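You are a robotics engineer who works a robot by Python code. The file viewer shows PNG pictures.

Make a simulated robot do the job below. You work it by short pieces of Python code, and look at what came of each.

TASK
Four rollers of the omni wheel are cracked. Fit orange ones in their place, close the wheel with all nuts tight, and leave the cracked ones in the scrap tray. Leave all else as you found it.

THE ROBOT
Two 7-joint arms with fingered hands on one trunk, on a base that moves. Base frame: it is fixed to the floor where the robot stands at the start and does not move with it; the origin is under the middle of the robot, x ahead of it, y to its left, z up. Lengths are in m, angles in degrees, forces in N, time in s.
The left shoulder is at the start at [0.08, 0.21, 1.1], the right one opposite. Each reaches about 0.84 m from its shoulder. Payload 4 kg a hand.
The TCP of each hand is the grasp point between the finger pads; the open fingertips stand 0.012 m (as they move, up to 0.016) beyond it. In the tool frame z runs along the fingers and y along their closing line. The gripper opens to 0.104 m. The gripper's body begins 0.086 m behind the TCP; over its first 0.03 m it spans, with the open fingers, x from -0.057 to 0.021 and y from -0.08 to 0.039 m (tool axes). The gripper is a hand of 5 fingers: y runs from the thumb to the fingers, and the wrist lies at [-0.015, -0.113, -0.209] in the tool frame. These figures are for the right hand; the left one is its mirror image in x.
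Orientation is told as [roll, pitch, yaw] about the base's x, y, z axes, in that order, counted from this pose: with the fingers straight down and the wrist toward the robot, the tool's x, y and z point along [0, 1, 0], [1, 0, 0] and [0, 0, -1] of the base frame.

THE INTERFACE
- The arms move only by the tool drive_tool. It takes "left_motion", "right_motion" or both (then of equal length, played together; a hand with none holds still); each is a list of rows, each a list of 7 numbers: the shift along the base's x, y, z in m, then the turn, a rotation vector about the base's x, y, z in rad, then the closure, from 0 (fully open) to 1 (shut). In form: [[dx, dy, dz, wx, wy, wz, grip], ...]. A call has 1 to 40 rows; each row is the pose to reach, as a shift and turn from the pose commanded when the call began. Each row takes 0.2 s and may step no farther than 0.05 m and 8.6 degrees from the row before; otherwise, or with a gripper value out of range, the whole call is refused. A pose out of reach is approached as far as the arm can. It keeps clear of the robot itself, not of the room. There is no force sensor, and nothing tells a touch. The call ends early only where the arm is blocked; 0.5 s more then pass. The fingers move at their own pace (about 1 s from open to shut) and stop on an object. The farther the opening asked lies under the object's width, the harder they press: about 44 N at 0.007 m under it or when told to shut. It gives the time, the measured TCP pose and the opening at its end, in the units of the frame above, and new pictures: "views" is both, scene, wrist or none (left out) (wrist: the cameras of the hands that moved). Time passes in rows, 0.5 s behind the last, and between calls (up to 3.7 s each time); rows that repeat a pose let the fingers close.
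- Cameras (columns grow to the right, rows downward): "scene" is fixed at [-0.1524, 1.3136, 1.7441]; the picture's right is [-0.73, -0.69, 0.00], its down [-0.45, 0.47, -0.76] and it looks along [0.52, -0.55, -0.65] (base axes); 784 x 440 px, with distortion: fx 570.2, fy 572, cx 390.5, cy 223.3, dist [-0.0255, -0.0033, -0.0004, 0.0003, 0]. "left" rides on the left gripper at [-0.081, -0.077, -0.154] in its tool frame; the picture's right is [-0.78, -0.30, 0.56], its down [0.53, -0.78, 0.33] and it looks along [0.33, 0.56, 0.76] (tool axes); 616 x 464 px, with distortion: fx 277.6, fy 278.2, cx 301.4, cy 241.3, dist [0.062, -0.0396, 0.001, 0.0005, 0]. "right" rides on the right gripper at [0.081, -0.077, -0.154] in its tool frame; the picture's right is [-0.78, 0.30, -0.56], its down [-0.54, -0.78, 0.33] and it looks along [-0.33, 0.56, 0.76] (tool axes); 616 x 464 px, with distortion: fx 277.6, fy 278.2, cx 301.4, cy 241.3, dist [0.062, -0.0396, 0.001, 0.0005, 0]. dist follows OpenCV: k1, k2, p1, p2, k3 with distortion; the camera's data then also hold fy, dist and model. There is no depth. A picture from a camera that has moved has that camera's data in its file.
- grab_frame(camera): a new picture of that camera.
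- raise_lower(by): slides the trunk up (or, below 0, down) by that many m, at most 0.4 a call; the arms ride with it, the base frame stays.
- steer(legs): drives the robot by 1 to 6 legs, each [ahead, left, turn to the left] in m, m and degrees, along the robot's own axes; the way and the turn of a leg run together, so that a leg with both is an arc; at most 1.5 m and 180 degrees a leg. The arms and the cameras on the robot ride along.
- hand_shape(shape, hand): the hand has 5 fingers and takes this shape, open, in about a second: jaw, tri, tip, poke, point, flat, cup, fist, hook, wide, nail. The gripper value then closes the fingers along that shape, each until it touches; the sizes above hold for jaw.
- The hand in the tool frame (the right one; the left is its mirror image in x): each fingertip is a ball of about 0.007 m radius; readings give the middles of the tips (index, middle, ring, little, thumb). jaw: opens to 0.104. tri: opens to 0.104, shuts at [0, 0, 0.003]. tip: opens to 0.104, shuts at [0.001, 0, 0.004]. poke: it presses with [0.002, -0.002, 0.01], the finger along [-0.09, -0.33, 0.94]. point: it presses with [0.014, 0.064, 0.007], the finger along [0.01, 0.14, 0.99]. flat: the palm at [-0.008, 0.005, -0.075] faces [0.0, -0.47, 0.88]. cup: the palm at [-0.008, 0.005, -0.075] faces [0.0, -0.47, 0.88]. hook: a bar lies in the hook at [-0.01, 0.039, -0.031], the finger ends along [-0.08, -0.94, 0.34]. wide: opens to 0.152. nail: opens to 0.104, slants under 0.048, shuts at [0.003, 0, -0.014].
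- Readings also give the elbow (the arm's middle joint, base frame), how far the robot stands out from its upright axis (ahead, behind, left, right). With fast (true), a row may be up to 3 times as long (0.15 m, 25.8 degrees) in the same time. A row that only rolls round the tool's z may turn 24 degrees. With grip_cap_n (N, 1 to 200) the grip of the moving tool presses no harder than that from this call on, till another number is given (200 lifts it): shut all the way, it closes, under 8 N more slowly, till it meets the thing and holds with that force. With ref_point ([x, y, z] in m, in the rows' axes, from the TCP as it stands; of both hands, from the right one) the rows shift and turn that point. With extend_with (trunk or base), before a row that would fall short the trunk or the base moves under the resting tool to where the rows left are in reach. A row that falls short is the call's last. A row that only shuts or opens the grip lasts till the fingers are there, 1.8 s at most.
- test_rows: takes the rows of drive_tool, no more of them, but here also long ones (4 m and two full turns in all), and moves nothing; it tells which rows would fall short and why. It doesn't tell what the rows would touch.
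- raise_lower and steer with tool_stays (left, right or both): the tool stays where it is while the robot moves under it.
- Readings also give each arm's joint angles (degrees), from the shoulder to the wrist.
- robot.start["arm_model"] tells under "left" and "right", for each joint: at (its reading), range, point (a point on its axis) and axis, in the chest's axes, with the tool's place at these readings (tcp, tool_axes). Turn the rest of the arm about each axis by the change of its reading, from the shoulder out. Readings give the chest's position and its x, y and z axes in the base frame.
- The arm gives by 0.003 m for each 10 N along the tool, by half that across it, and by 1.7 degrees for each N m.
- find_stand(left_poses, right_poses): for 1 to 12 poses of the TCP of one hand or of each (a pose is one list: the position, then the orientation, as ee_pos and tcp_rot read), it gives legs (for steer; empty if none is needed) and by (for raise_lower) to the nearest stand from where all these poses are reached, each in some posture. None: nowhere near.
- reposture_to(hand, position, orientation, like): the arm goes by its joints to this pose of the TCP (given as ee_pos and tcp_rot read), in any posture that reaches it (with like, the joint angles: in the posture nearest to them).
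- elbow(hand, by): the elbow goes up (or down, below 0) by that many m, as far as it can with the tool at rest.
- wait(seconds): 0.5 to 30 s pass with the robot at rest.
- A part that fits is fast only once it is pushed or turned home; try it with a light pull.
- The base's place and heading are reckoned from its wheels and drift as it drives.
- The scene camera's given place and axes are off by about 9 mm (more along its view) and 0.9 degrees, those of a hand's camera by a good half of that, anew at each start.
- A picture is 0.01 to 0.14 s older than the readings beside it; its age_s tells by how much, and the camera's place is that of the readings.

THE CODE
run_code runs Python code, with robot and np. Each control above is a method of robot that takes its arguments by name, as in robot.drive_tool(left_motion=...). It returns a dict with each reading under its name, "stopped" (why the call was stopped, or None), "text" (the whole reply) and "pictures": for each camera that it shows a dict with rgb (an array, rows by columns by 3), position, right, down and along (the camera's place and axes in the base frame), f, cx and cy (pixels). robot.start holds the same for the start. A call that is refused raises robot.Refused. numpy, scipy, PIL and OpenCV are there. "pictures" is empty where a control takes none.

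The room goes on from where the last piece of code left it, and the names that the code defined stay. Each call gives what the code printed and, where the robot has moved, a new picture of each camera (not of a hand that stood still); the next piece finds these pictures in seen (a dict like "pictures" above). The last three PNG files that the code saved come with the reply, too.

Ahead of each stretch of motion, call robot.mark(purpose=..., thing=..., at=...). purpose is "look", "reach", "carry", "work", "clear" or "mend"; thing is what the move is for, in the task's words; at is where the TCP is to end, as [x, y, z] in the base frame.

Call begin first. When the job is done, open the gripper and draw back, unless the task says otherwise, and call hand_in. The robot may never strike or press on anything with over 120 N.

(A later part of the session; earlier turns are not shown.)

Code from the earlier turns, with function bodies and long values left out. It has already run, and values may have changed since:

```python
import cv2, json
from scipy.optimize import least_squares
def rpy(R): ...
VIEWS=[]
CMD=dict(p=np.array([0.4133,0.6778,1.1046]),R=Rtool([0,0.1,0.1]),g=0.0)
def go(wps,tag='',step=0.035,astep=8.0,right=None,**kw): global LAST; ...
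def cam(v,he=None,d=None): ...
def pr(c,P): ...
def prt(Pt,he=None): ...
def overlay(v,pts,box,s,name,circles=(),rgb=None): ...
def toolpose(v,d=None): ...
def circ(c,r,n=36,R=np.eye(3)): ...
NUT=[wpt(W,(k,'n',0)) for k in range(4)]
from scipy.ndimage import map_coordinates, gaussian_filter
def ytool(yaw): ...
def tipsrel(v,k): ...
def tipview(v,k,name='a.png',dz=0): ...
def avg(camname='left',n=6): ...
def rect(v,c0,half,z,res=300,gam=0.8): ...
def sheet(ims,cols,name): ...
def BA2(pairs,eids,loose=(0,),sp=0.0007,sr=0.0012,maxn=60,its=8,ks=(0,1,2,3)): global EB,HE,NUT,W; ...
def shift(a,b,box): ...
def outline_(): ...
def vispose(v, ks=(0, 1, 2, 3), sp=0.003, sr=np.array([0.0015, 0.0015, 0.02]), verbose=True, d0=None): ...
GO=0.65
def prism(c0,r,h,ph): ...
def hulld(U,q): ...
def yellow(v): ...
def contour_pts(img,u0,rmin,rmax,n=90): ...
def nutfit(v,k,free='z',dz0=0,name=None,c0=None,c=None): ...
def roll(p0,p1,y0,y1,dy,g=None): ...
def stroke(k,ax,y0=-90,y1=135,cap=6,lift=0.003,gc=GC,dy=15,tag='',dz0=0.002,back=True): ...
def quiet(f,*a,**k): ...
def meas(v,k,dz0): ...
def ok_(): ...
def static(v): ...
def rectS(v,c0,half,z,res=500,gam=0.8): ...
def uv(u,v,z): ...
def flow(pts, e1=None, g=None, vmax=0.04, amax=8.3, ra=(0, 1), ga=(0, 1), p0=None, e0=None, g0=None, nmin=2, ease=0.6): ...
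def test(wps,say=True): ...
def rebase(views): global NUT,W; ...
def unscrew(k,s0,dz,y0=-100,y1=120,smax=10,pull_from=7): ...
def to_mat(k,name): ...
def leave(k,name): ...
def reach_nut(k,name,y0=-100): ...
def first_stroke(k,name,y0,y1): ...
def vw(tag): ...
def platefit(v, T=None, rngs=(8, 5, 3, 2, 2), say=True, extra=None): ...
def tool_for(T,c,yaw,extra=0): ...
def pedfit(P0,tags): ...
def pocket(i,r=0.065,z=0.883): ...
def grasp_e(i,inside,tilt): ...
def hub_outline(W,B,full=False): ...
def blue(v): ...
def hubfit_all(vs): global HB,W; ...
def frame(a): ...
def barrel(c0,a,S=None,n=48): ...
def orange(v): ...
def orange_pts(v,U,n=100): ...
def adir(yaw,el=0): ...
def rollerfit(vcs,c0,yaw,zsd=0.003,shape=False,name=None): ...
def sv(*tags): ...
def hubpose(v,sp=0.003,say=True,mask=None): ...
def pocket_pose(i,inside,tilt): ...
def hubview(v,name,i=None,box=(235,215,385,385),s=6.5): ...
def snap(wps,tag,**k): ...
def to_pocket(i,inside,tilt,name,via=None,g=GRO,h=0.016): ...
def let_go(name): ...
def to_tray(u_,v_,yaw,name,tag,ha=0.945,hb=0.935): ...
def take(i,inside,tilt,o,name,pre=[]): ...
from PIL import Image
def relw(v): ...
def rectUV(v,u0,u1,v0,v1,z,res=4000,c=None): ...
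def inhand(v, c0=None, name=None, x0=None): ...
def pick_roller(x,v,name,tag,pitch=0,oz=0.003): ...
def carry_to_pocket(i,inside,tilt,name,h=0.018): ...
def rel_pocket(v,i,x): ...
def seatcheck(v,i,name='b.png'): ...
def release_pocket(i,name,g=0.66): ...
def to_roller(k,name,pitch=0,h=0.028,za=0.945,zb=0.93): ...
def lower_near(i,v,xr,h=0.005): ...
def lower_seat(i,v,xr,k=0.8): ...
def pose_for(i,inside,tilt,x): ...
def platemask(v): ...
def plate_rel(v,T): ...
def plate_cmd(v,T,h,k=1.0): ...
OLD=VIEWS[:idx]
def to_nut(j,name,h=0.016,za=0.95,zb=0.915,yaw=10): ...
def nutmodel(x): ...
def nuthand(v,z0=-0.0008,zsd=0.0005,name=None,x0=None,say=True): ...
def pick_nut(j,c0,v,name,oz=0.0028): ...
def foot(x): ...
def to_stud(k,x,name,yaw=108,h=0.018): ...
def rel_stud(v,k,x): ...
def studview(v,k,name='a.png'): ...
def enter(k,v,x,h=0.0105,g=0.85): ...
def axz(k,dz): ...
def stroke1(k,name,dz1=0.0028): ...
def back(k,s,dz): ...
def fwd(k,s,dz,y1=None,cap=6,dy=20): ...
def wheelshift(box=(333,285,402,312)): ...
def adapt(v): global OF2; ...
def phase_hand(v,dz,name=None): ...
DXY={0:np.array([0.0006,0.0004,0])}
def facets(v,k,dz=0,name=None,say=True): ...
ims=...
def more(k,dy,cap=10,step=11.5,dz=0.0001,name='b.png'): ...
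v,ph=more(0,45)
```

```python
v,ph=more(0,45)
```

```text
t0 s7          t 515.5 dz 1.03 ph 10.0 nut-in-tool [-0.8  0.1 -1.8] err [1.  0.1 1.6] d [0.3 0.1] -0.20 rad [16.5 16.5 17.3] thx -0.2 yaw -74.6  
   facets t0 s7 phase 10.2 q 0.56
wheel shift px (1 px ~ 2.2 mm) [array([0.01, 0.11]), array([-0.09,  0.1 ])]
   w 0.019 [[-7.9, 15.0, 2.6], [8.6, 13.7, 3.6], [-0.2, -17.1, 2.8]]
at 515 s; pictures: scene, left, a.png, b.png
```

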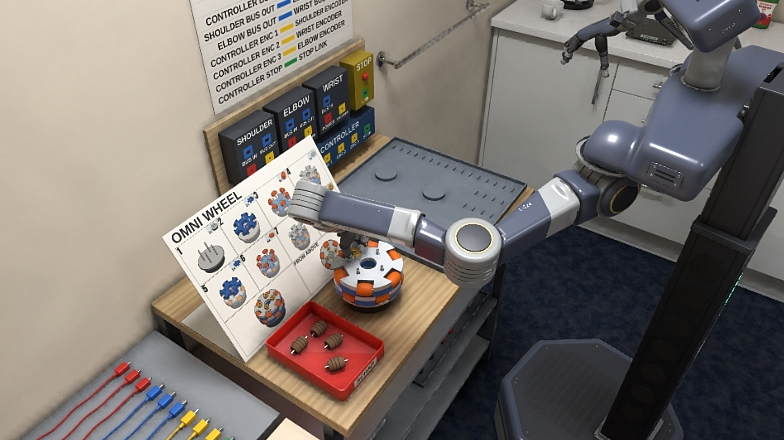

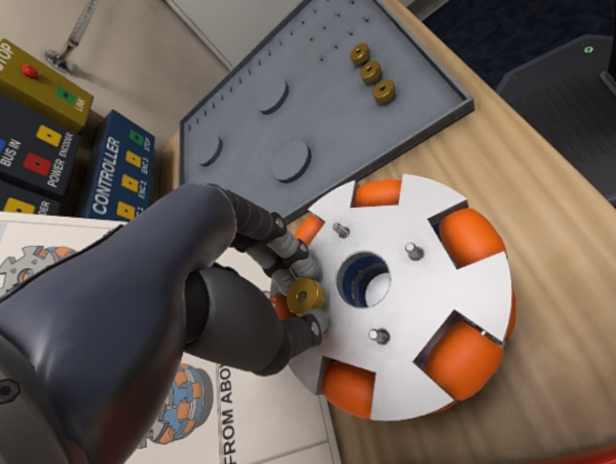

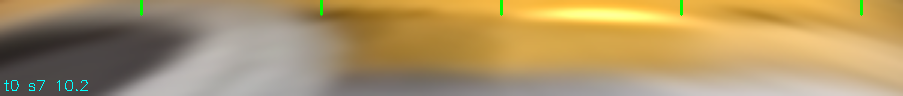

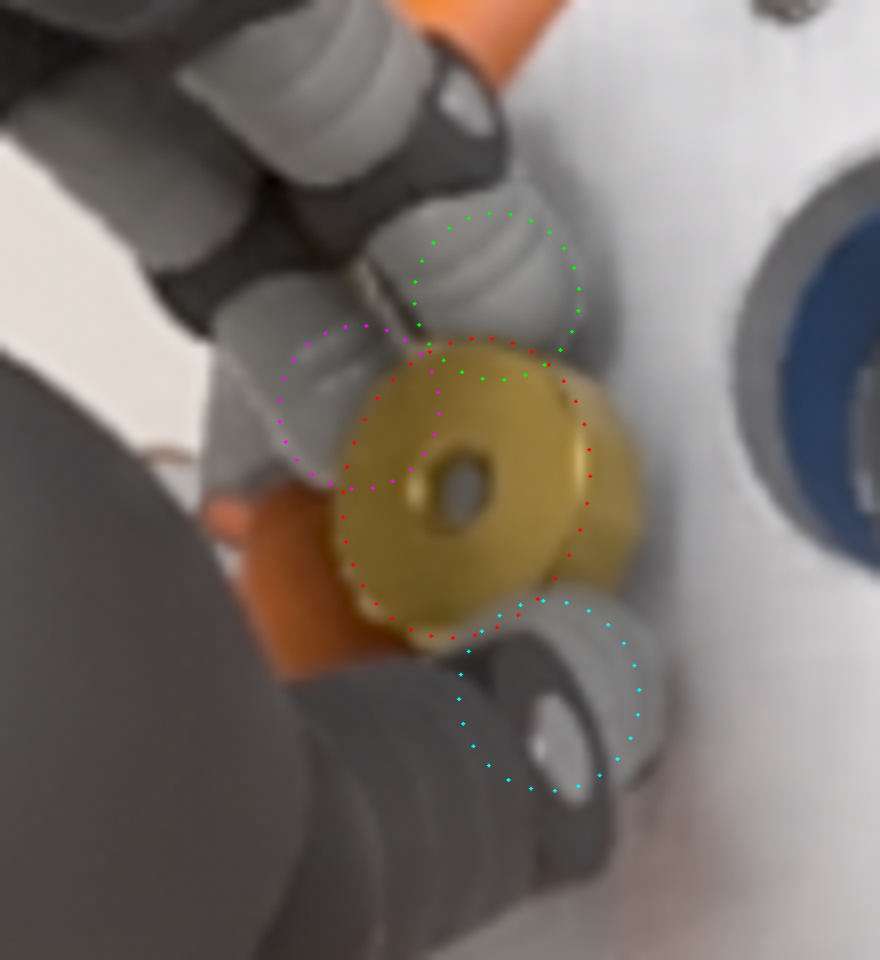

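```python
v,ph=more(0,20,step=7)
```

```text
t0 s7          t 516.5 dz 0.97 ph 20.1 nut-in-tool [-0.6  0.1 -1.8] err [ 0.8 -0.2  1.6] d [0.8 0.3] -0.18 rad [16.6 17.5 18. ] thx -1.1 yaw -94.6  
   facets t0 s7 phase 20.3 q 0.61
wheel shift px (1 px ~ 2.2 mm) [array([-0.04,  0.07]), array([-0.01, -0.02])]
   w 0.0199 [[-7.9, 15.0, 2.6], [9.4, 14.5, 2.4], [-1.1, -17.9, 1.1]]
at 517 s; pictures: scene, left, a.png, b.png
```

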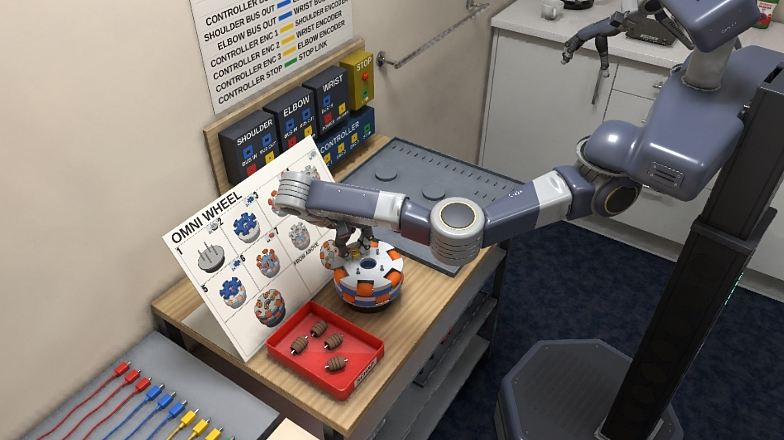

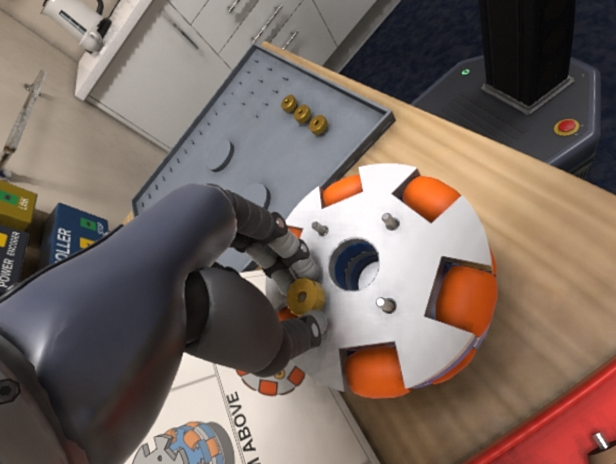

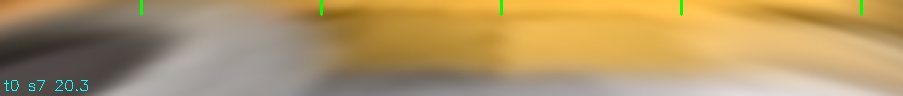

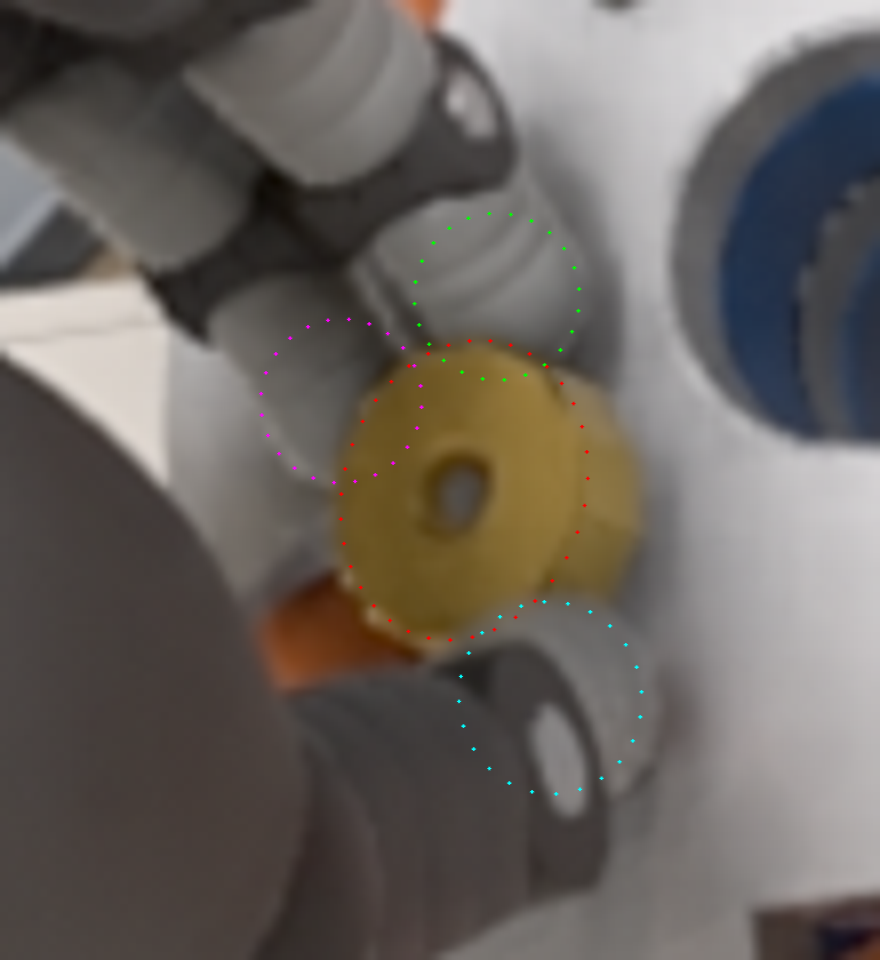

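```python
def nutcrop(u,k,half=0.016,res=300,dz=0):
    im=rect(u,NUT[k]+DXY.get(k,0),half,0.9103+dz,res=res,gam=0.7).copy(); cv2.putText(im,u['tag'],(3,14),0,0.5,(0,255,255),1); return im
def oldv(t): return [u for u in OLD if u['tag']==t][-1]
r1=[nutcrop(oldv(t),0) for t in ('n0 over','n0 s2 back','n0 s3 back','n0 s4 back','n0 s5 back')]
r2=[nutcrop(u,0) for u in (v,vw('t0 s6'),vw('t0 s5'),vw('t0 s4'),vw('t0 s3'))]
Image.fromarray(np.vstack([np.hstack(r1),np.hstack(r2)])).save('a.png')
c=cam(v); overlay(v,[pr(c,outline_()[0]),pr(c,np.vstack([circ(np.r_[NUT[j][:2],0.9085],0.0022) for j in range(4)]))],(280,205,420,335),7.5,'b.png')
```

```text
at 517 s; pictures: a.png, b.png
```

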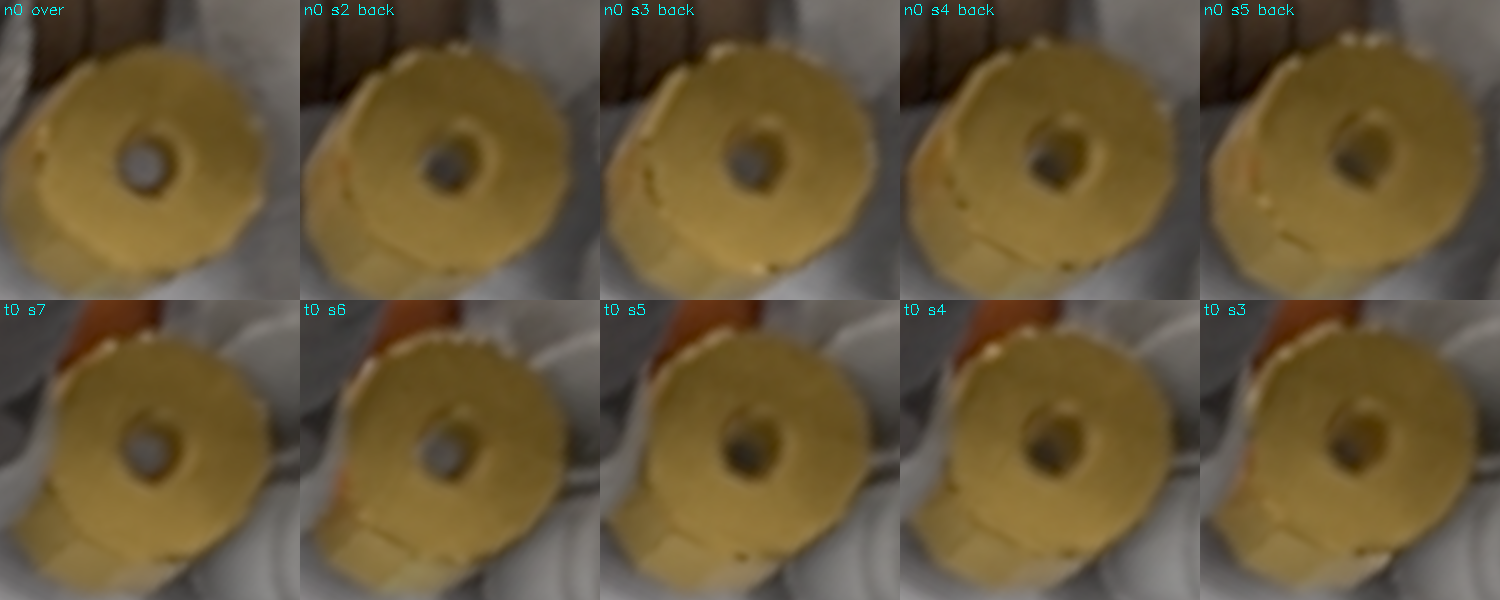

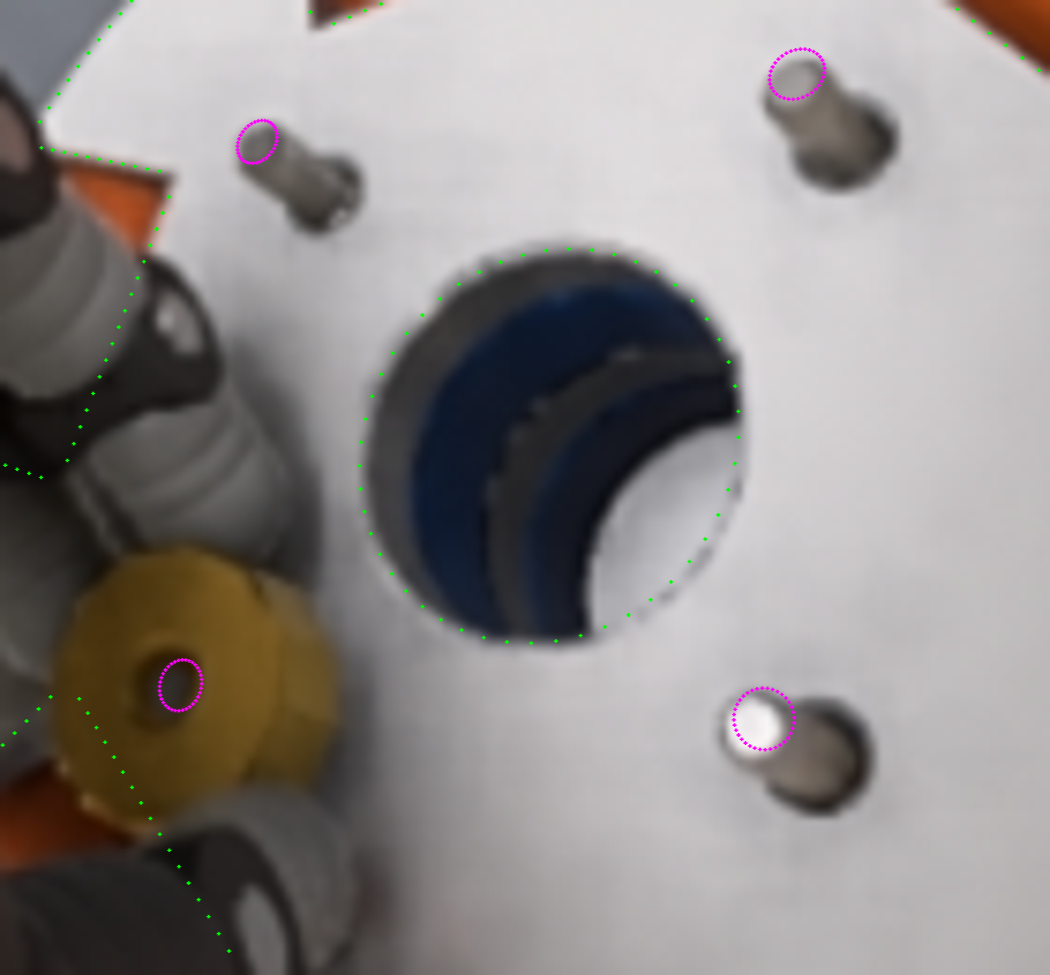

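```python
def back2(k,y0,dz=0.0003,tag='back'):
    v=quiet(go,[(None,None,GO)]+roll(CMD['p'],axz(k,dz),rpy(CMD['R'])[2],y0,22),'t%d %s'%(k,tag)); meas(v,k,dz); adapt(v); return v,facets(v,k)[0]
v,ph=back2(0,60)
v,ph=more(0,45,dz=0.0003)
```

```text
t0 back        t 519.7 dz -0.41 ph 21.0 nut-in-tool [ 0.8  1.1 -0.1] err [ 0.4 -1.6  1.7] d [ 2.3 -2.1] -0.56 rad [26.4 24.9 27.2] thx 0.2 yaw 60.1  
   facets t0 back phase 20.1 q 0.40
t0 s7          t 521.8 dz 0.31 ph 22.8 nut-in-tool [-0.   0.9 -1.6] err [-0.5 -0.9  0.9] d [ 1.1 -0.3] -0.03 rad [17.5 17.  17.2] thx -2.3 yaw 15.2  
   facets t0 s7 phase 10.2 q 0.31
wheel shift px (1 px ~ 2.2 mm) [array([-0.04,  0.12]), array([0.41, 0.11])]
   w 0.0209 [[-8.8, 16.0, 3.1], [8.9, 15.3, 2.9], [-2.3, -16.2, 2.0]]
at 522 s; pictures: scene, left, a.png, b.png
```

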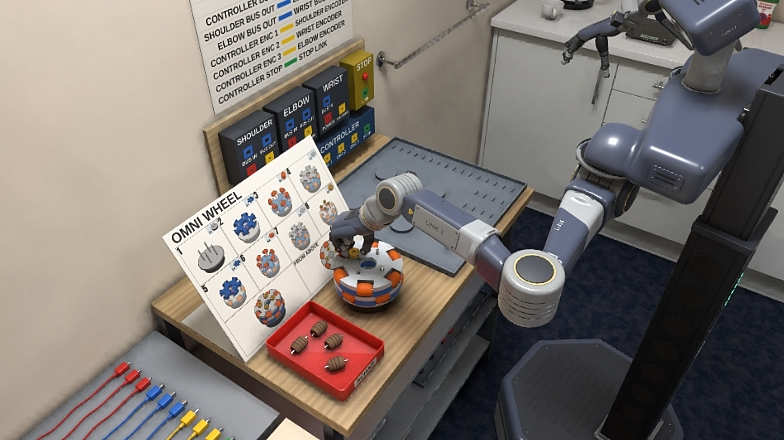

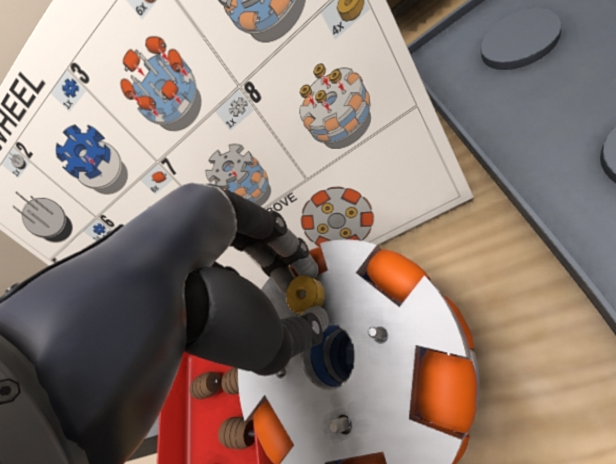

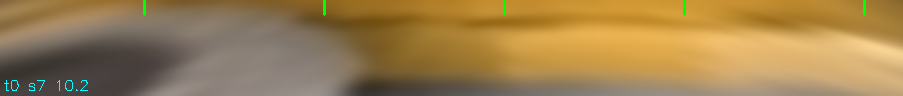

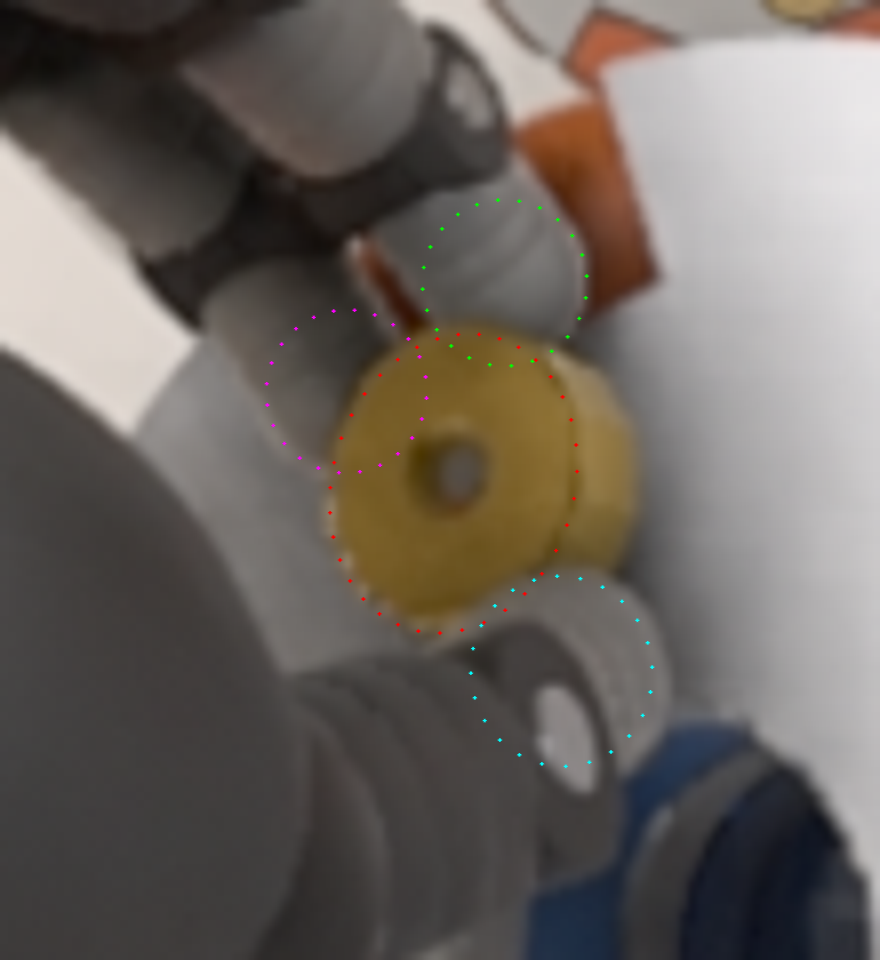

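```python
v,ph=more(0,20,step=7,dz=0.0004)
```

```text
t0 s7          t 522.9 dz 0.35 ph  3.5 nut-in-tool [ 0.3  1.  -0.9] err [-0.7 -0.9  1.5] d [ 0.9 -0.8] -0.25 rad [17.5 16.3 17.3] thx -0.9 yaw -4.7  
   facets t0 s7 phase 26.5 q 0.36
wheel shift px (1 px ~ 2.2 mm) [array([-0.05,  0.08]), array([0.18, 0.09])]
   w 0.0192 [[-8.8, 16.0, 3.1], [9.9, 14.2, 3.0], [-0.9, -16.3, 2.9]]
at 523 s; pictures: scene, left, a.png, b.png
```

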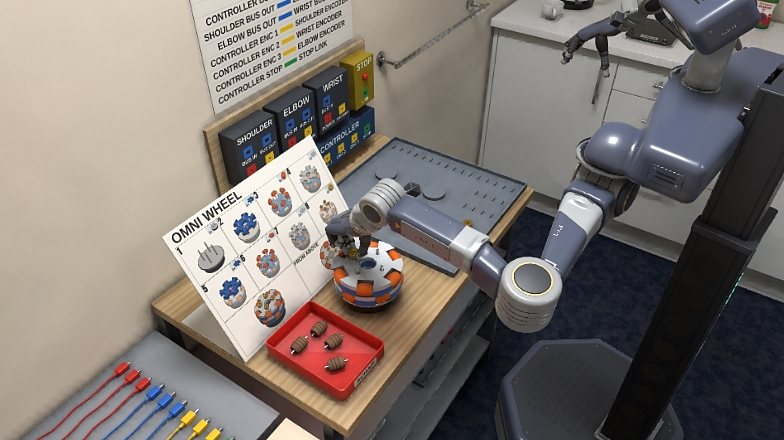

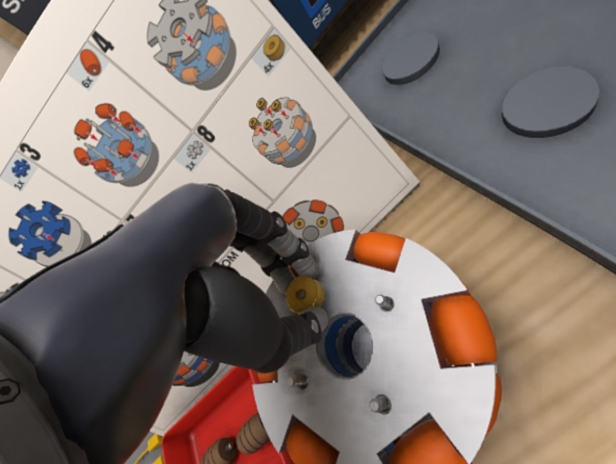

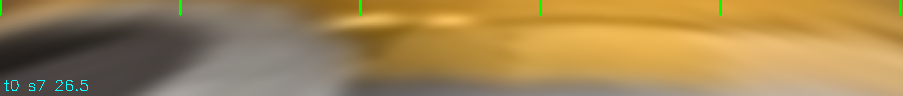

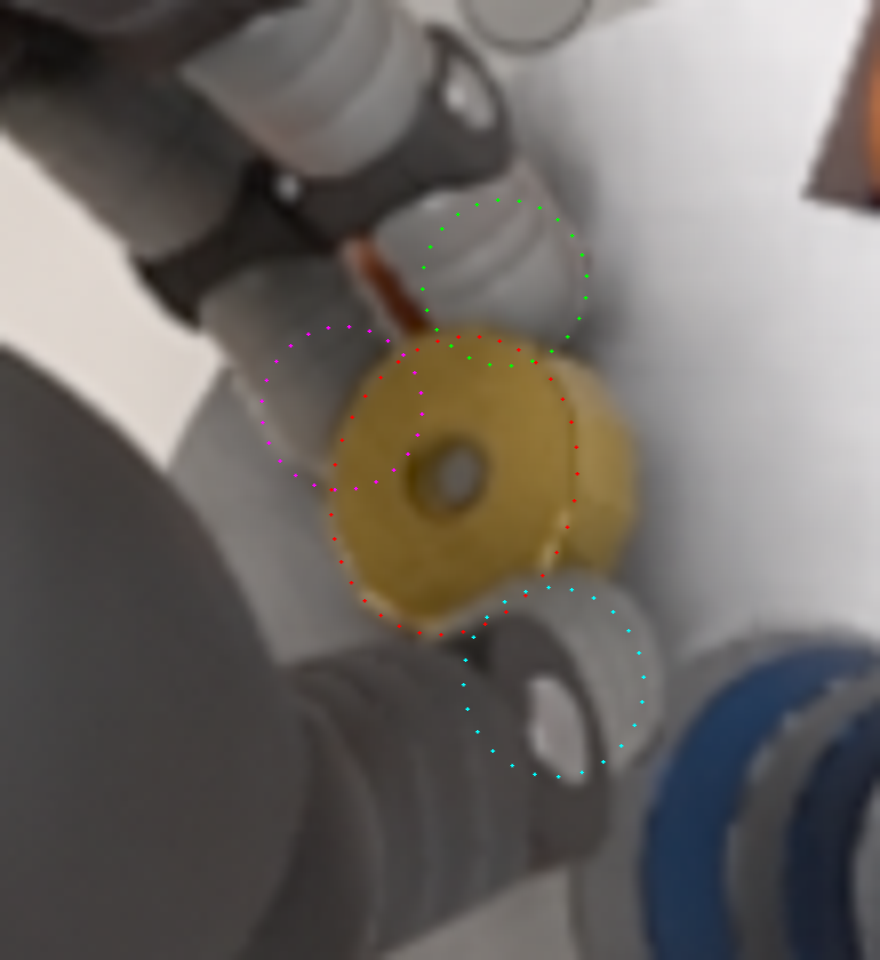

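```python
v,ph=more(0,45,step=8,dz=0.0004)
```

```text
t0 s7          t 524.4 dz 0.99 ph 12.7 nut-in-tool [ 0.3  1.2 -1.7] err [-0.7 -0.   1.4] d [-0.1 -0.8] 0.72 rad [17.4 16.5 17.1] thx 0.3 yaw -49.8  
   facets t0 s7 phase 10.3 q 0.57
wheel shift px (1 px ~ 2.2 mm) [array([-0.11,  0.1 ]), array([0.02, 0.18])]
   w 0.0196 [[-8.8, 16.0, 3.1], [8.5, 15.5, 2.3], [0.3, -15.9, 2.8]]
at 524 s; pictures: scene, left, a.png, b.png
```

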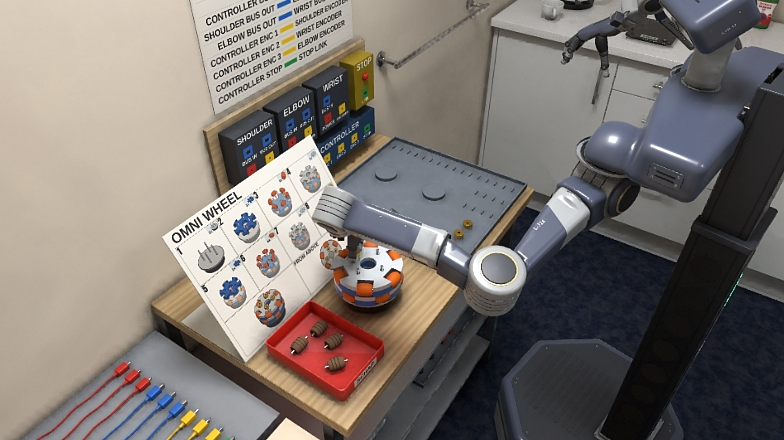

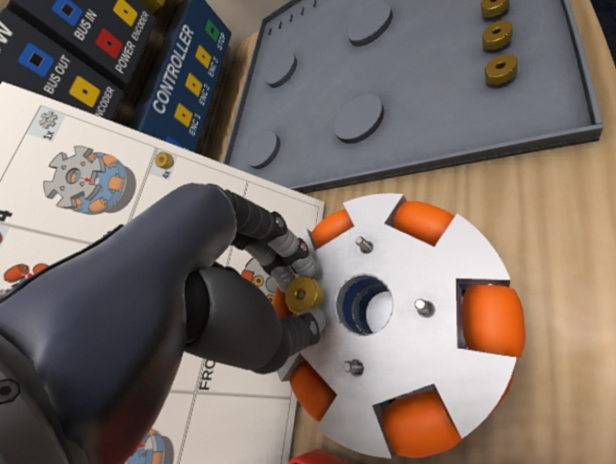

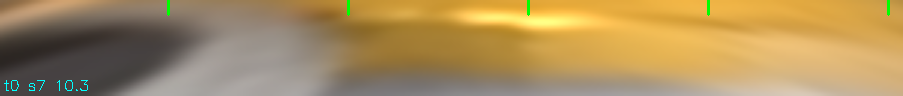

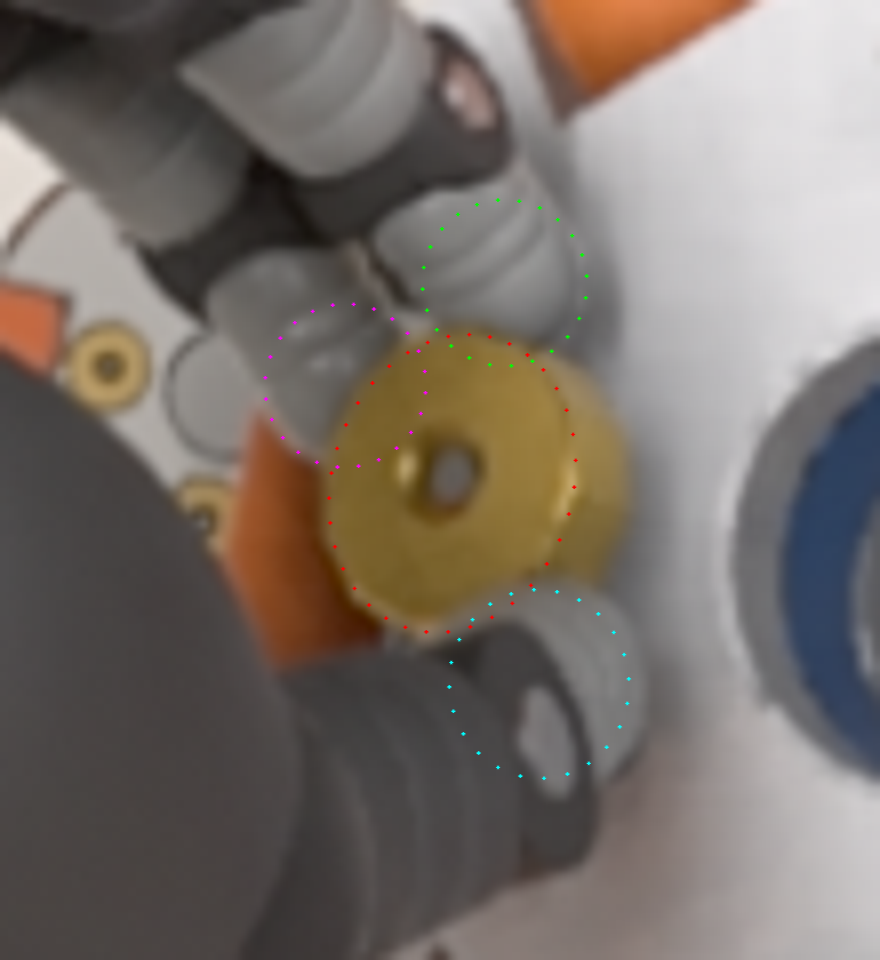

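```python
v,ph=more(0,14,step=5,dz=0.0004)
c=cam(v); overlay(v,[pr(c,outline_()[0]),pr(c,np.vstack([circ(np.r_[NUT[j][:2],0.9085],0.0022) for j in range(4)]))],(280,215,450,385),6,'c.png')
```

```text
t0 s7          t 525.4 dz 1.24 ph 20.4 nut-in-tool [ 2.2  1.  -1.5] err [-2.1 -0.8  1.8] d [ 0.9 -0.7] 0.07 rad [18.3 18.2 17. ] thx 1.5 yaw -63.7  
   facets t0 s7 phase 1.4 q 0.63
wheel shift px (1 px ~ 2.2 mm) [array([-0.13,  0.14]), array([-0.17,  0.23])]
   w 0.0196 [[-9.9, 14.7, 3.0], [9.5, 17.6, 2.9], [1.5, -16.0, 3.5]]
at 525 s; pictures: scene, left, a.png, b.png, c.png
```

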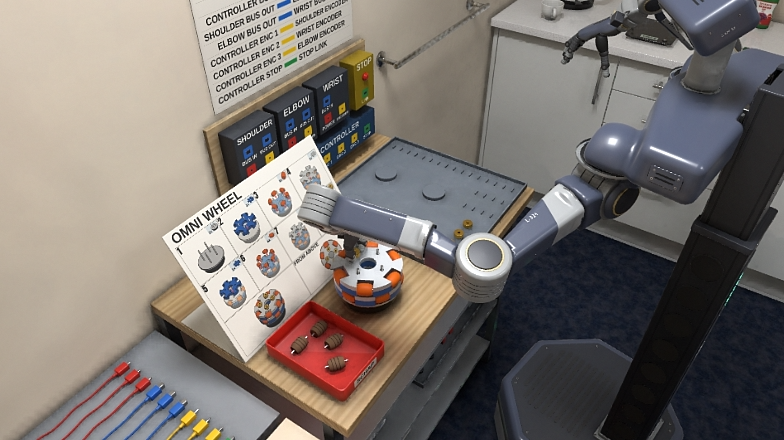

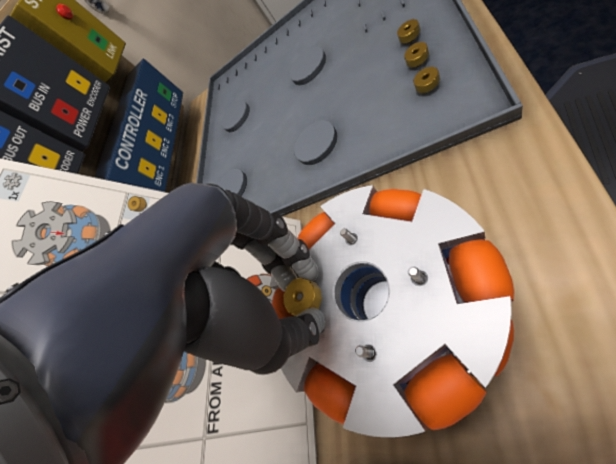

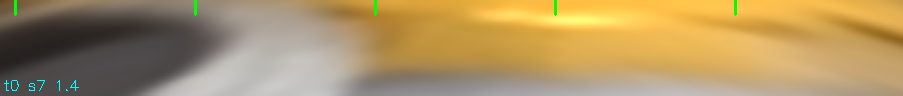

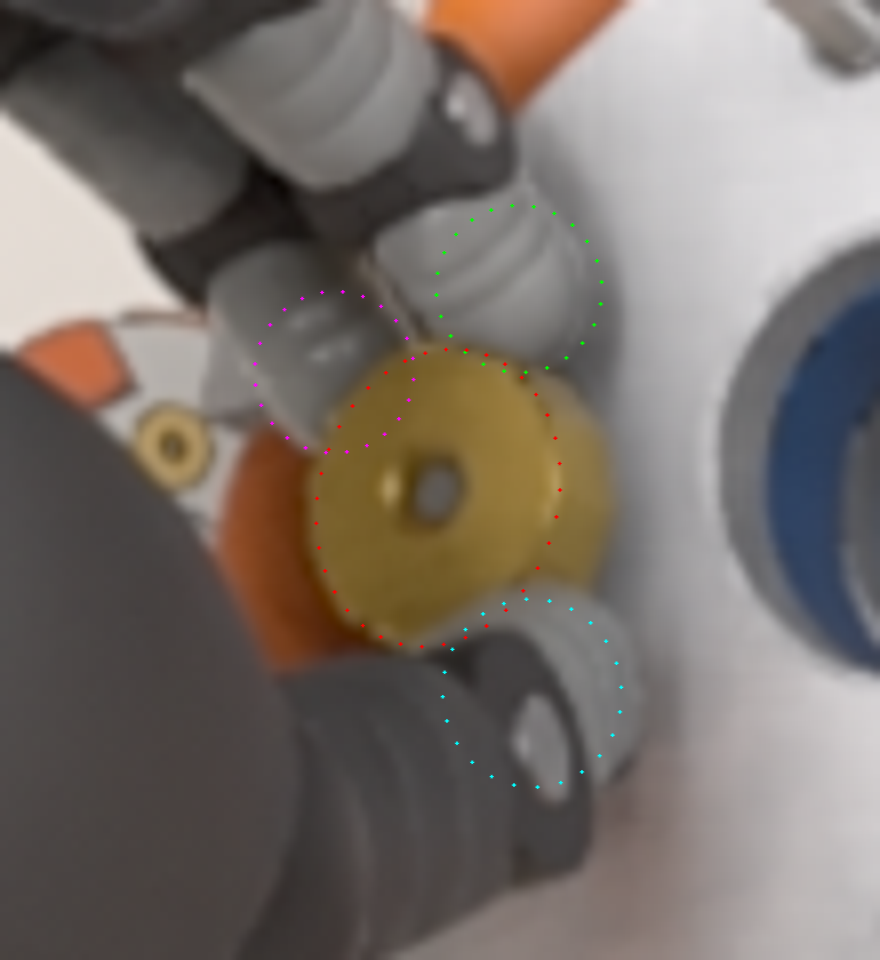

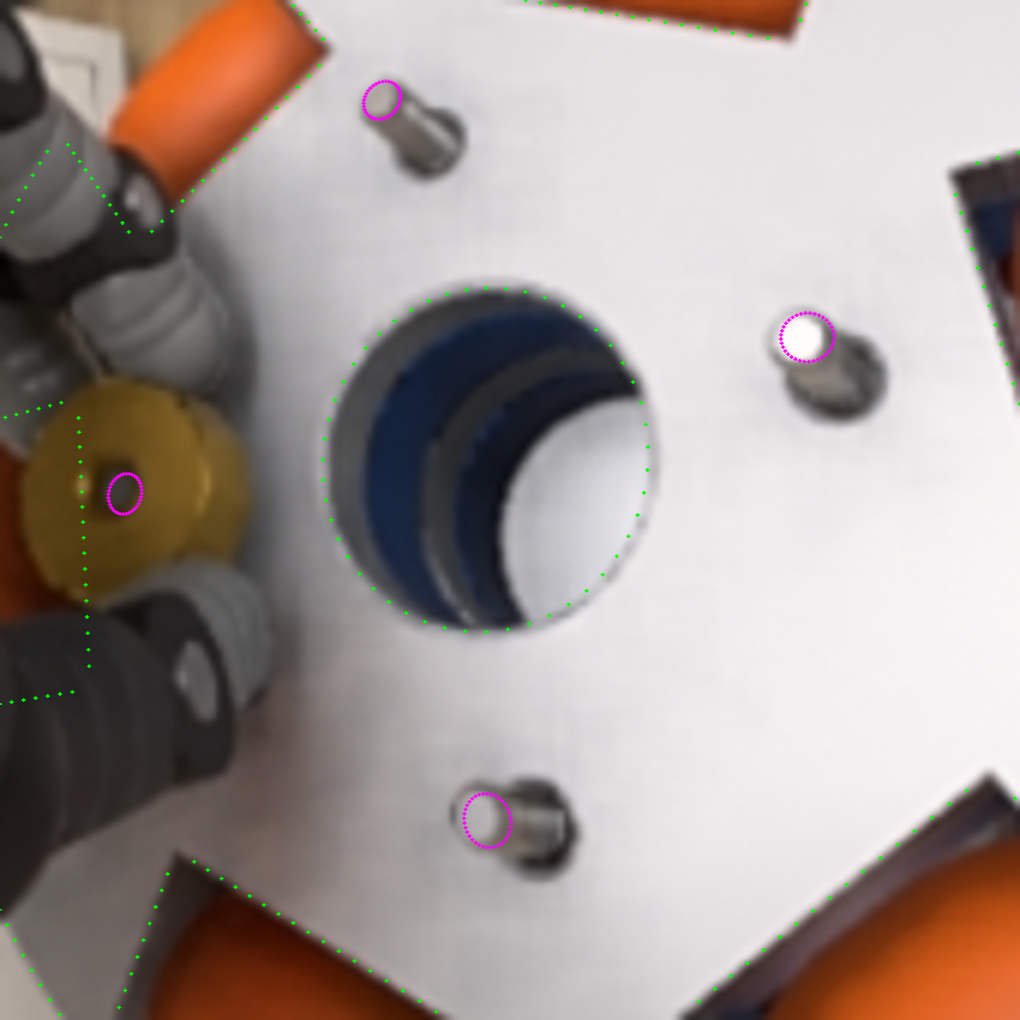

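```python
v,ph=more(0,15,step=5,dz=0.0004,name='c.png'); A1=np.array(Image.open('a.png'))
v,ph=more(0,15,step=5,dz=0.0004); Image.fromarray(np.vstack([A1,np.array(Image.open('a.png'))])).save('a.png')
```

```text
t0 s7          t 526.5 dz 1.08 ph 25.5 nut-in-tool [-0.1  0.5 -1.8] err [ 0.3 -0.2  1.4] d [1.7 0.4] -0.23 rad [17.6 17.2 17.1] thx 1.0 yaw -78.7  
   facets t0 s7 phase 0.1 q 0.71
wheel shift px (1 px ~ 2.2 mm) [array([-0.08,  0.16]), array([-0.2 ,  0.15])]
   w 0.02 [[-8.1, 16.1, 2.1], [9.7, 14.6, 2.7], [1.0, -16.6, 1.7]]
t0 s7          t 527.4 dz 1.00 ph 23.1 nut-in-tool [-0.2  0.7 -1.3] err [ 0.6 -0.   1.8] d [1.5 0. ] 0.03 rad [17.3 17.1 17.4] thx -0.2 yaw -93.4  
   facets t0 s7 phase 25.3 q 0.60
wheel shift px (1 px ~ 2.2 mm) [array([-0.17,  0.09]), array([-0.11,  0.05])]
   w 0.0206 [[-8.1, 16.1, 2.1], [9.7, 14.6, 2.7], [-0.2, -16.7, 2.1]]
at 527 s; pictures: scene, left, c.png, b.png, a.png
```

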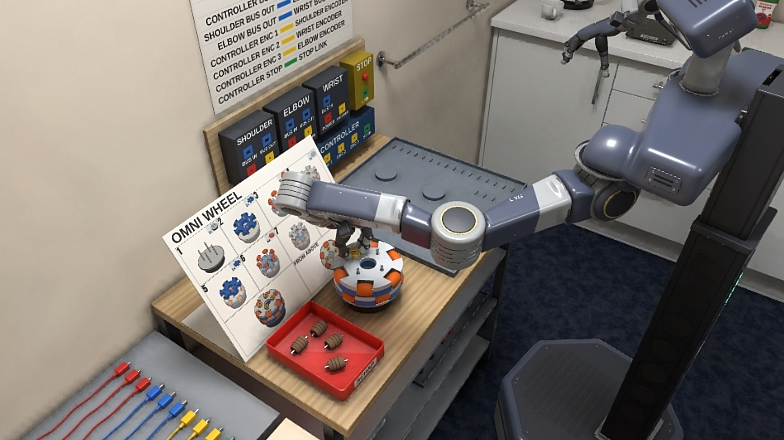

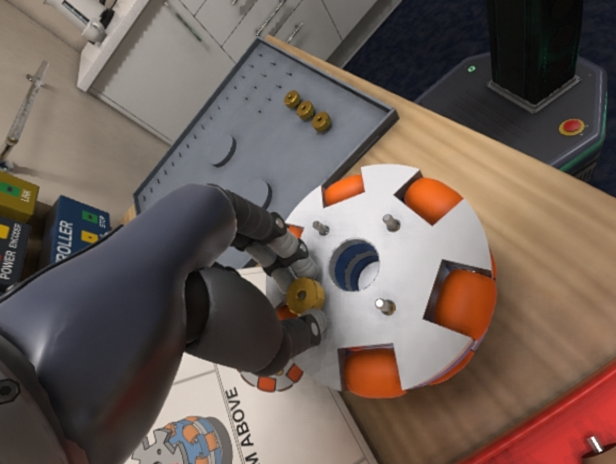

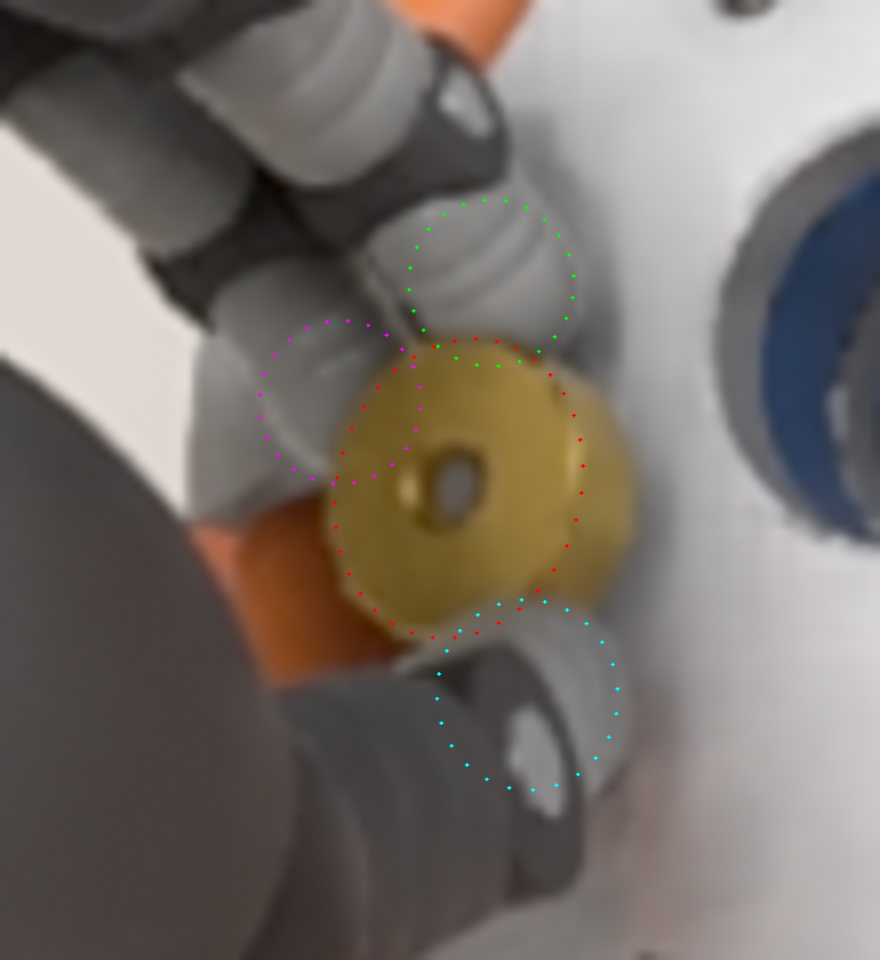

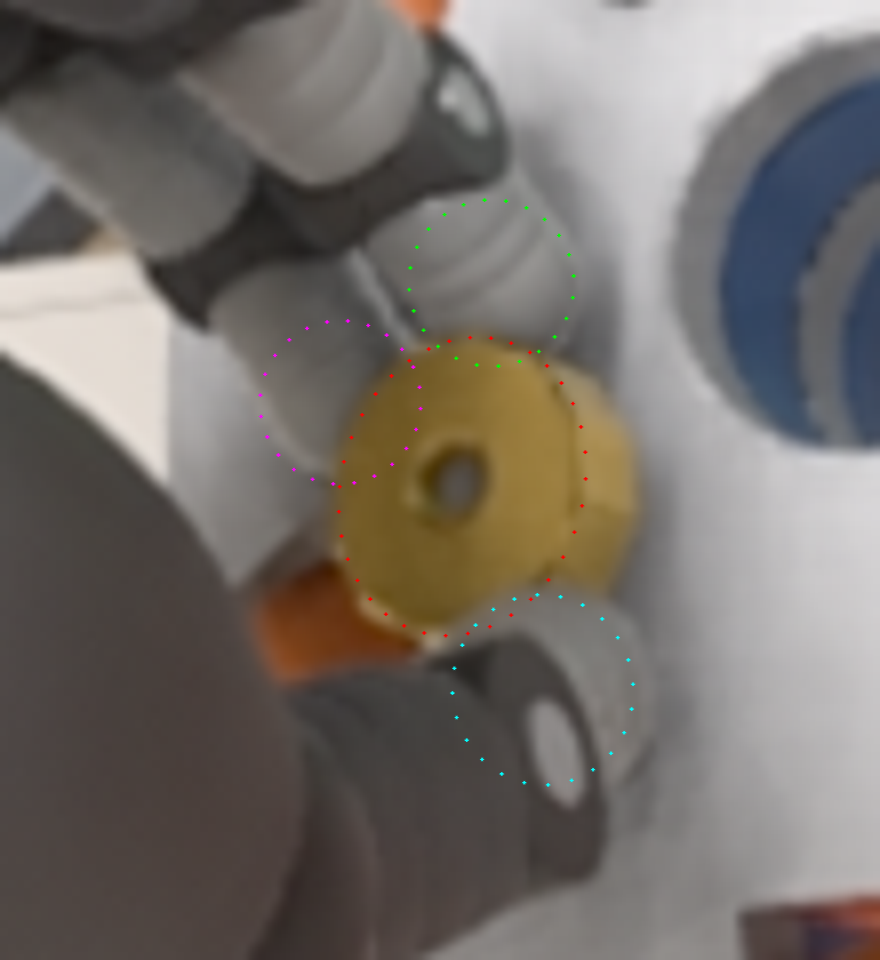

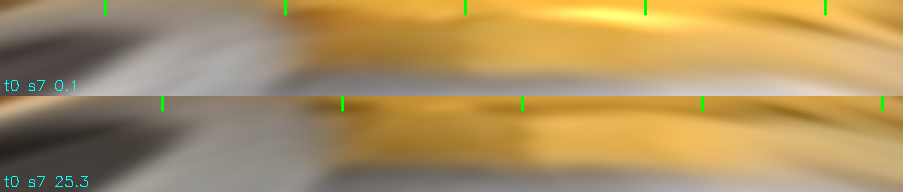

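```python
def patch(u,c0,z,half=0.005,res=60):
    return rect(u,c0,half,z,res=res,gam=1.0).astype(float).sum(2)
def reg(a,b,half=0.005,res=60,rad=0.0034):
    g=np.linspace(-half,half,res);X,Y=np.meshgrid(g,g,indexing='ij');m=X*X+Y*Y<rad*rad;I,J=np.nonzero(m);px=2*half/(res-1)
    s=least_squares(lambda t:map_coordinates(b,[I+t[0],J+t[1]],order=3,mode='nearest')*t[2]+t[3]-a[m],[0,0,1,0],diff_step=None,x_scale=[1,1,.1,10])
    return -s.x[:2]*px
seq=[u for u in VIEWS if u['tag'].startswith('t0') and 'd' in u and rpy(toolpose(u)[1])[2]<-90]
ref=seq[-1]
for u in seq:
    ds=np.array([reg(patch(ref,NUT[j],0.9085),patch(u,NUT[j],0.9085)) for j in (1,2,3)])
    c0=quiet(nutfit,u,0,dz0=0.001)[0]; w=NUT[0]-cam(u)['position']; ud=w[:2]/np.linalg.norm(w[:2]); kk=-w[2]/np.linalg.norm(w[:2])
    d0=ds[0]+ds[2]-ds[1]; dm=0.5*(ds[0]+ds[2])
    print(u['tag'],'dz %.2f'%((c0[2]-0.9103)*1e3),'studs',(ds*1e3).round(2).tolist(),'corr %.2f %.2f'%((c0[2]-0.9103-kk*(d0@ud))*1e3,(c0[2]-0.9103-kk*(dm@ud))*1e3))
r1=[nutcrop(oldv(t),0,half=0.007) for t in ('n0 over','n0 s2 back','n0 s3 back','n0 s4 back','n0 s5 back')]
r2=[nutcrop(u,0,half=0.007) for u in seq[::-1][:5]]
Image.fromarray(np.vstack([np.hstack(r1),np.hstack(r2)])).save('a.png')
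```

```text
t0 s1 dz 3.46 studs [[0.05, 1.04], [0.13, 1.05], [0.05, 0.87]] corr 4.40 4.42
t0 s2 dz 2.86 studs [[-0.03, 0.99], [0.04, 1.11], [0.0, 0.86]] corr 3.70 3.84
t0 s3 dz 2.34 studs [[0.04, 0.96], [0.05, 1.15], [0.03, 0.94]] corr 3.10 3.30
t0 s4 dz 1.80 studs [[0.05, 1.04], [0.03, 1.17], [0.17, 1.0]] corr 2.54 2.77
t0 s5 dz 1.09 studs [[0.03, 1.03], [0.06, 1.16], [0.14, 1.03]] corr 1.93 2.08
t0 s6 dz 0.70 studs [[0.0, 1.02], [0.07, 1.09], [0.02, 0.88]] corr 1.58 1.67
t0 s7 dz 0.94 studs [[0.08, 0.49], [0.04, 0.52], [0.08, 0.27]] corr 1.09 1.26
t0 s7 dz 0.93 studs [[0.0, 0.0], [0.0, 0.0], [0.0, 0.0]] corr 0.93 0.93
at 527 s; pictures: a.png
```

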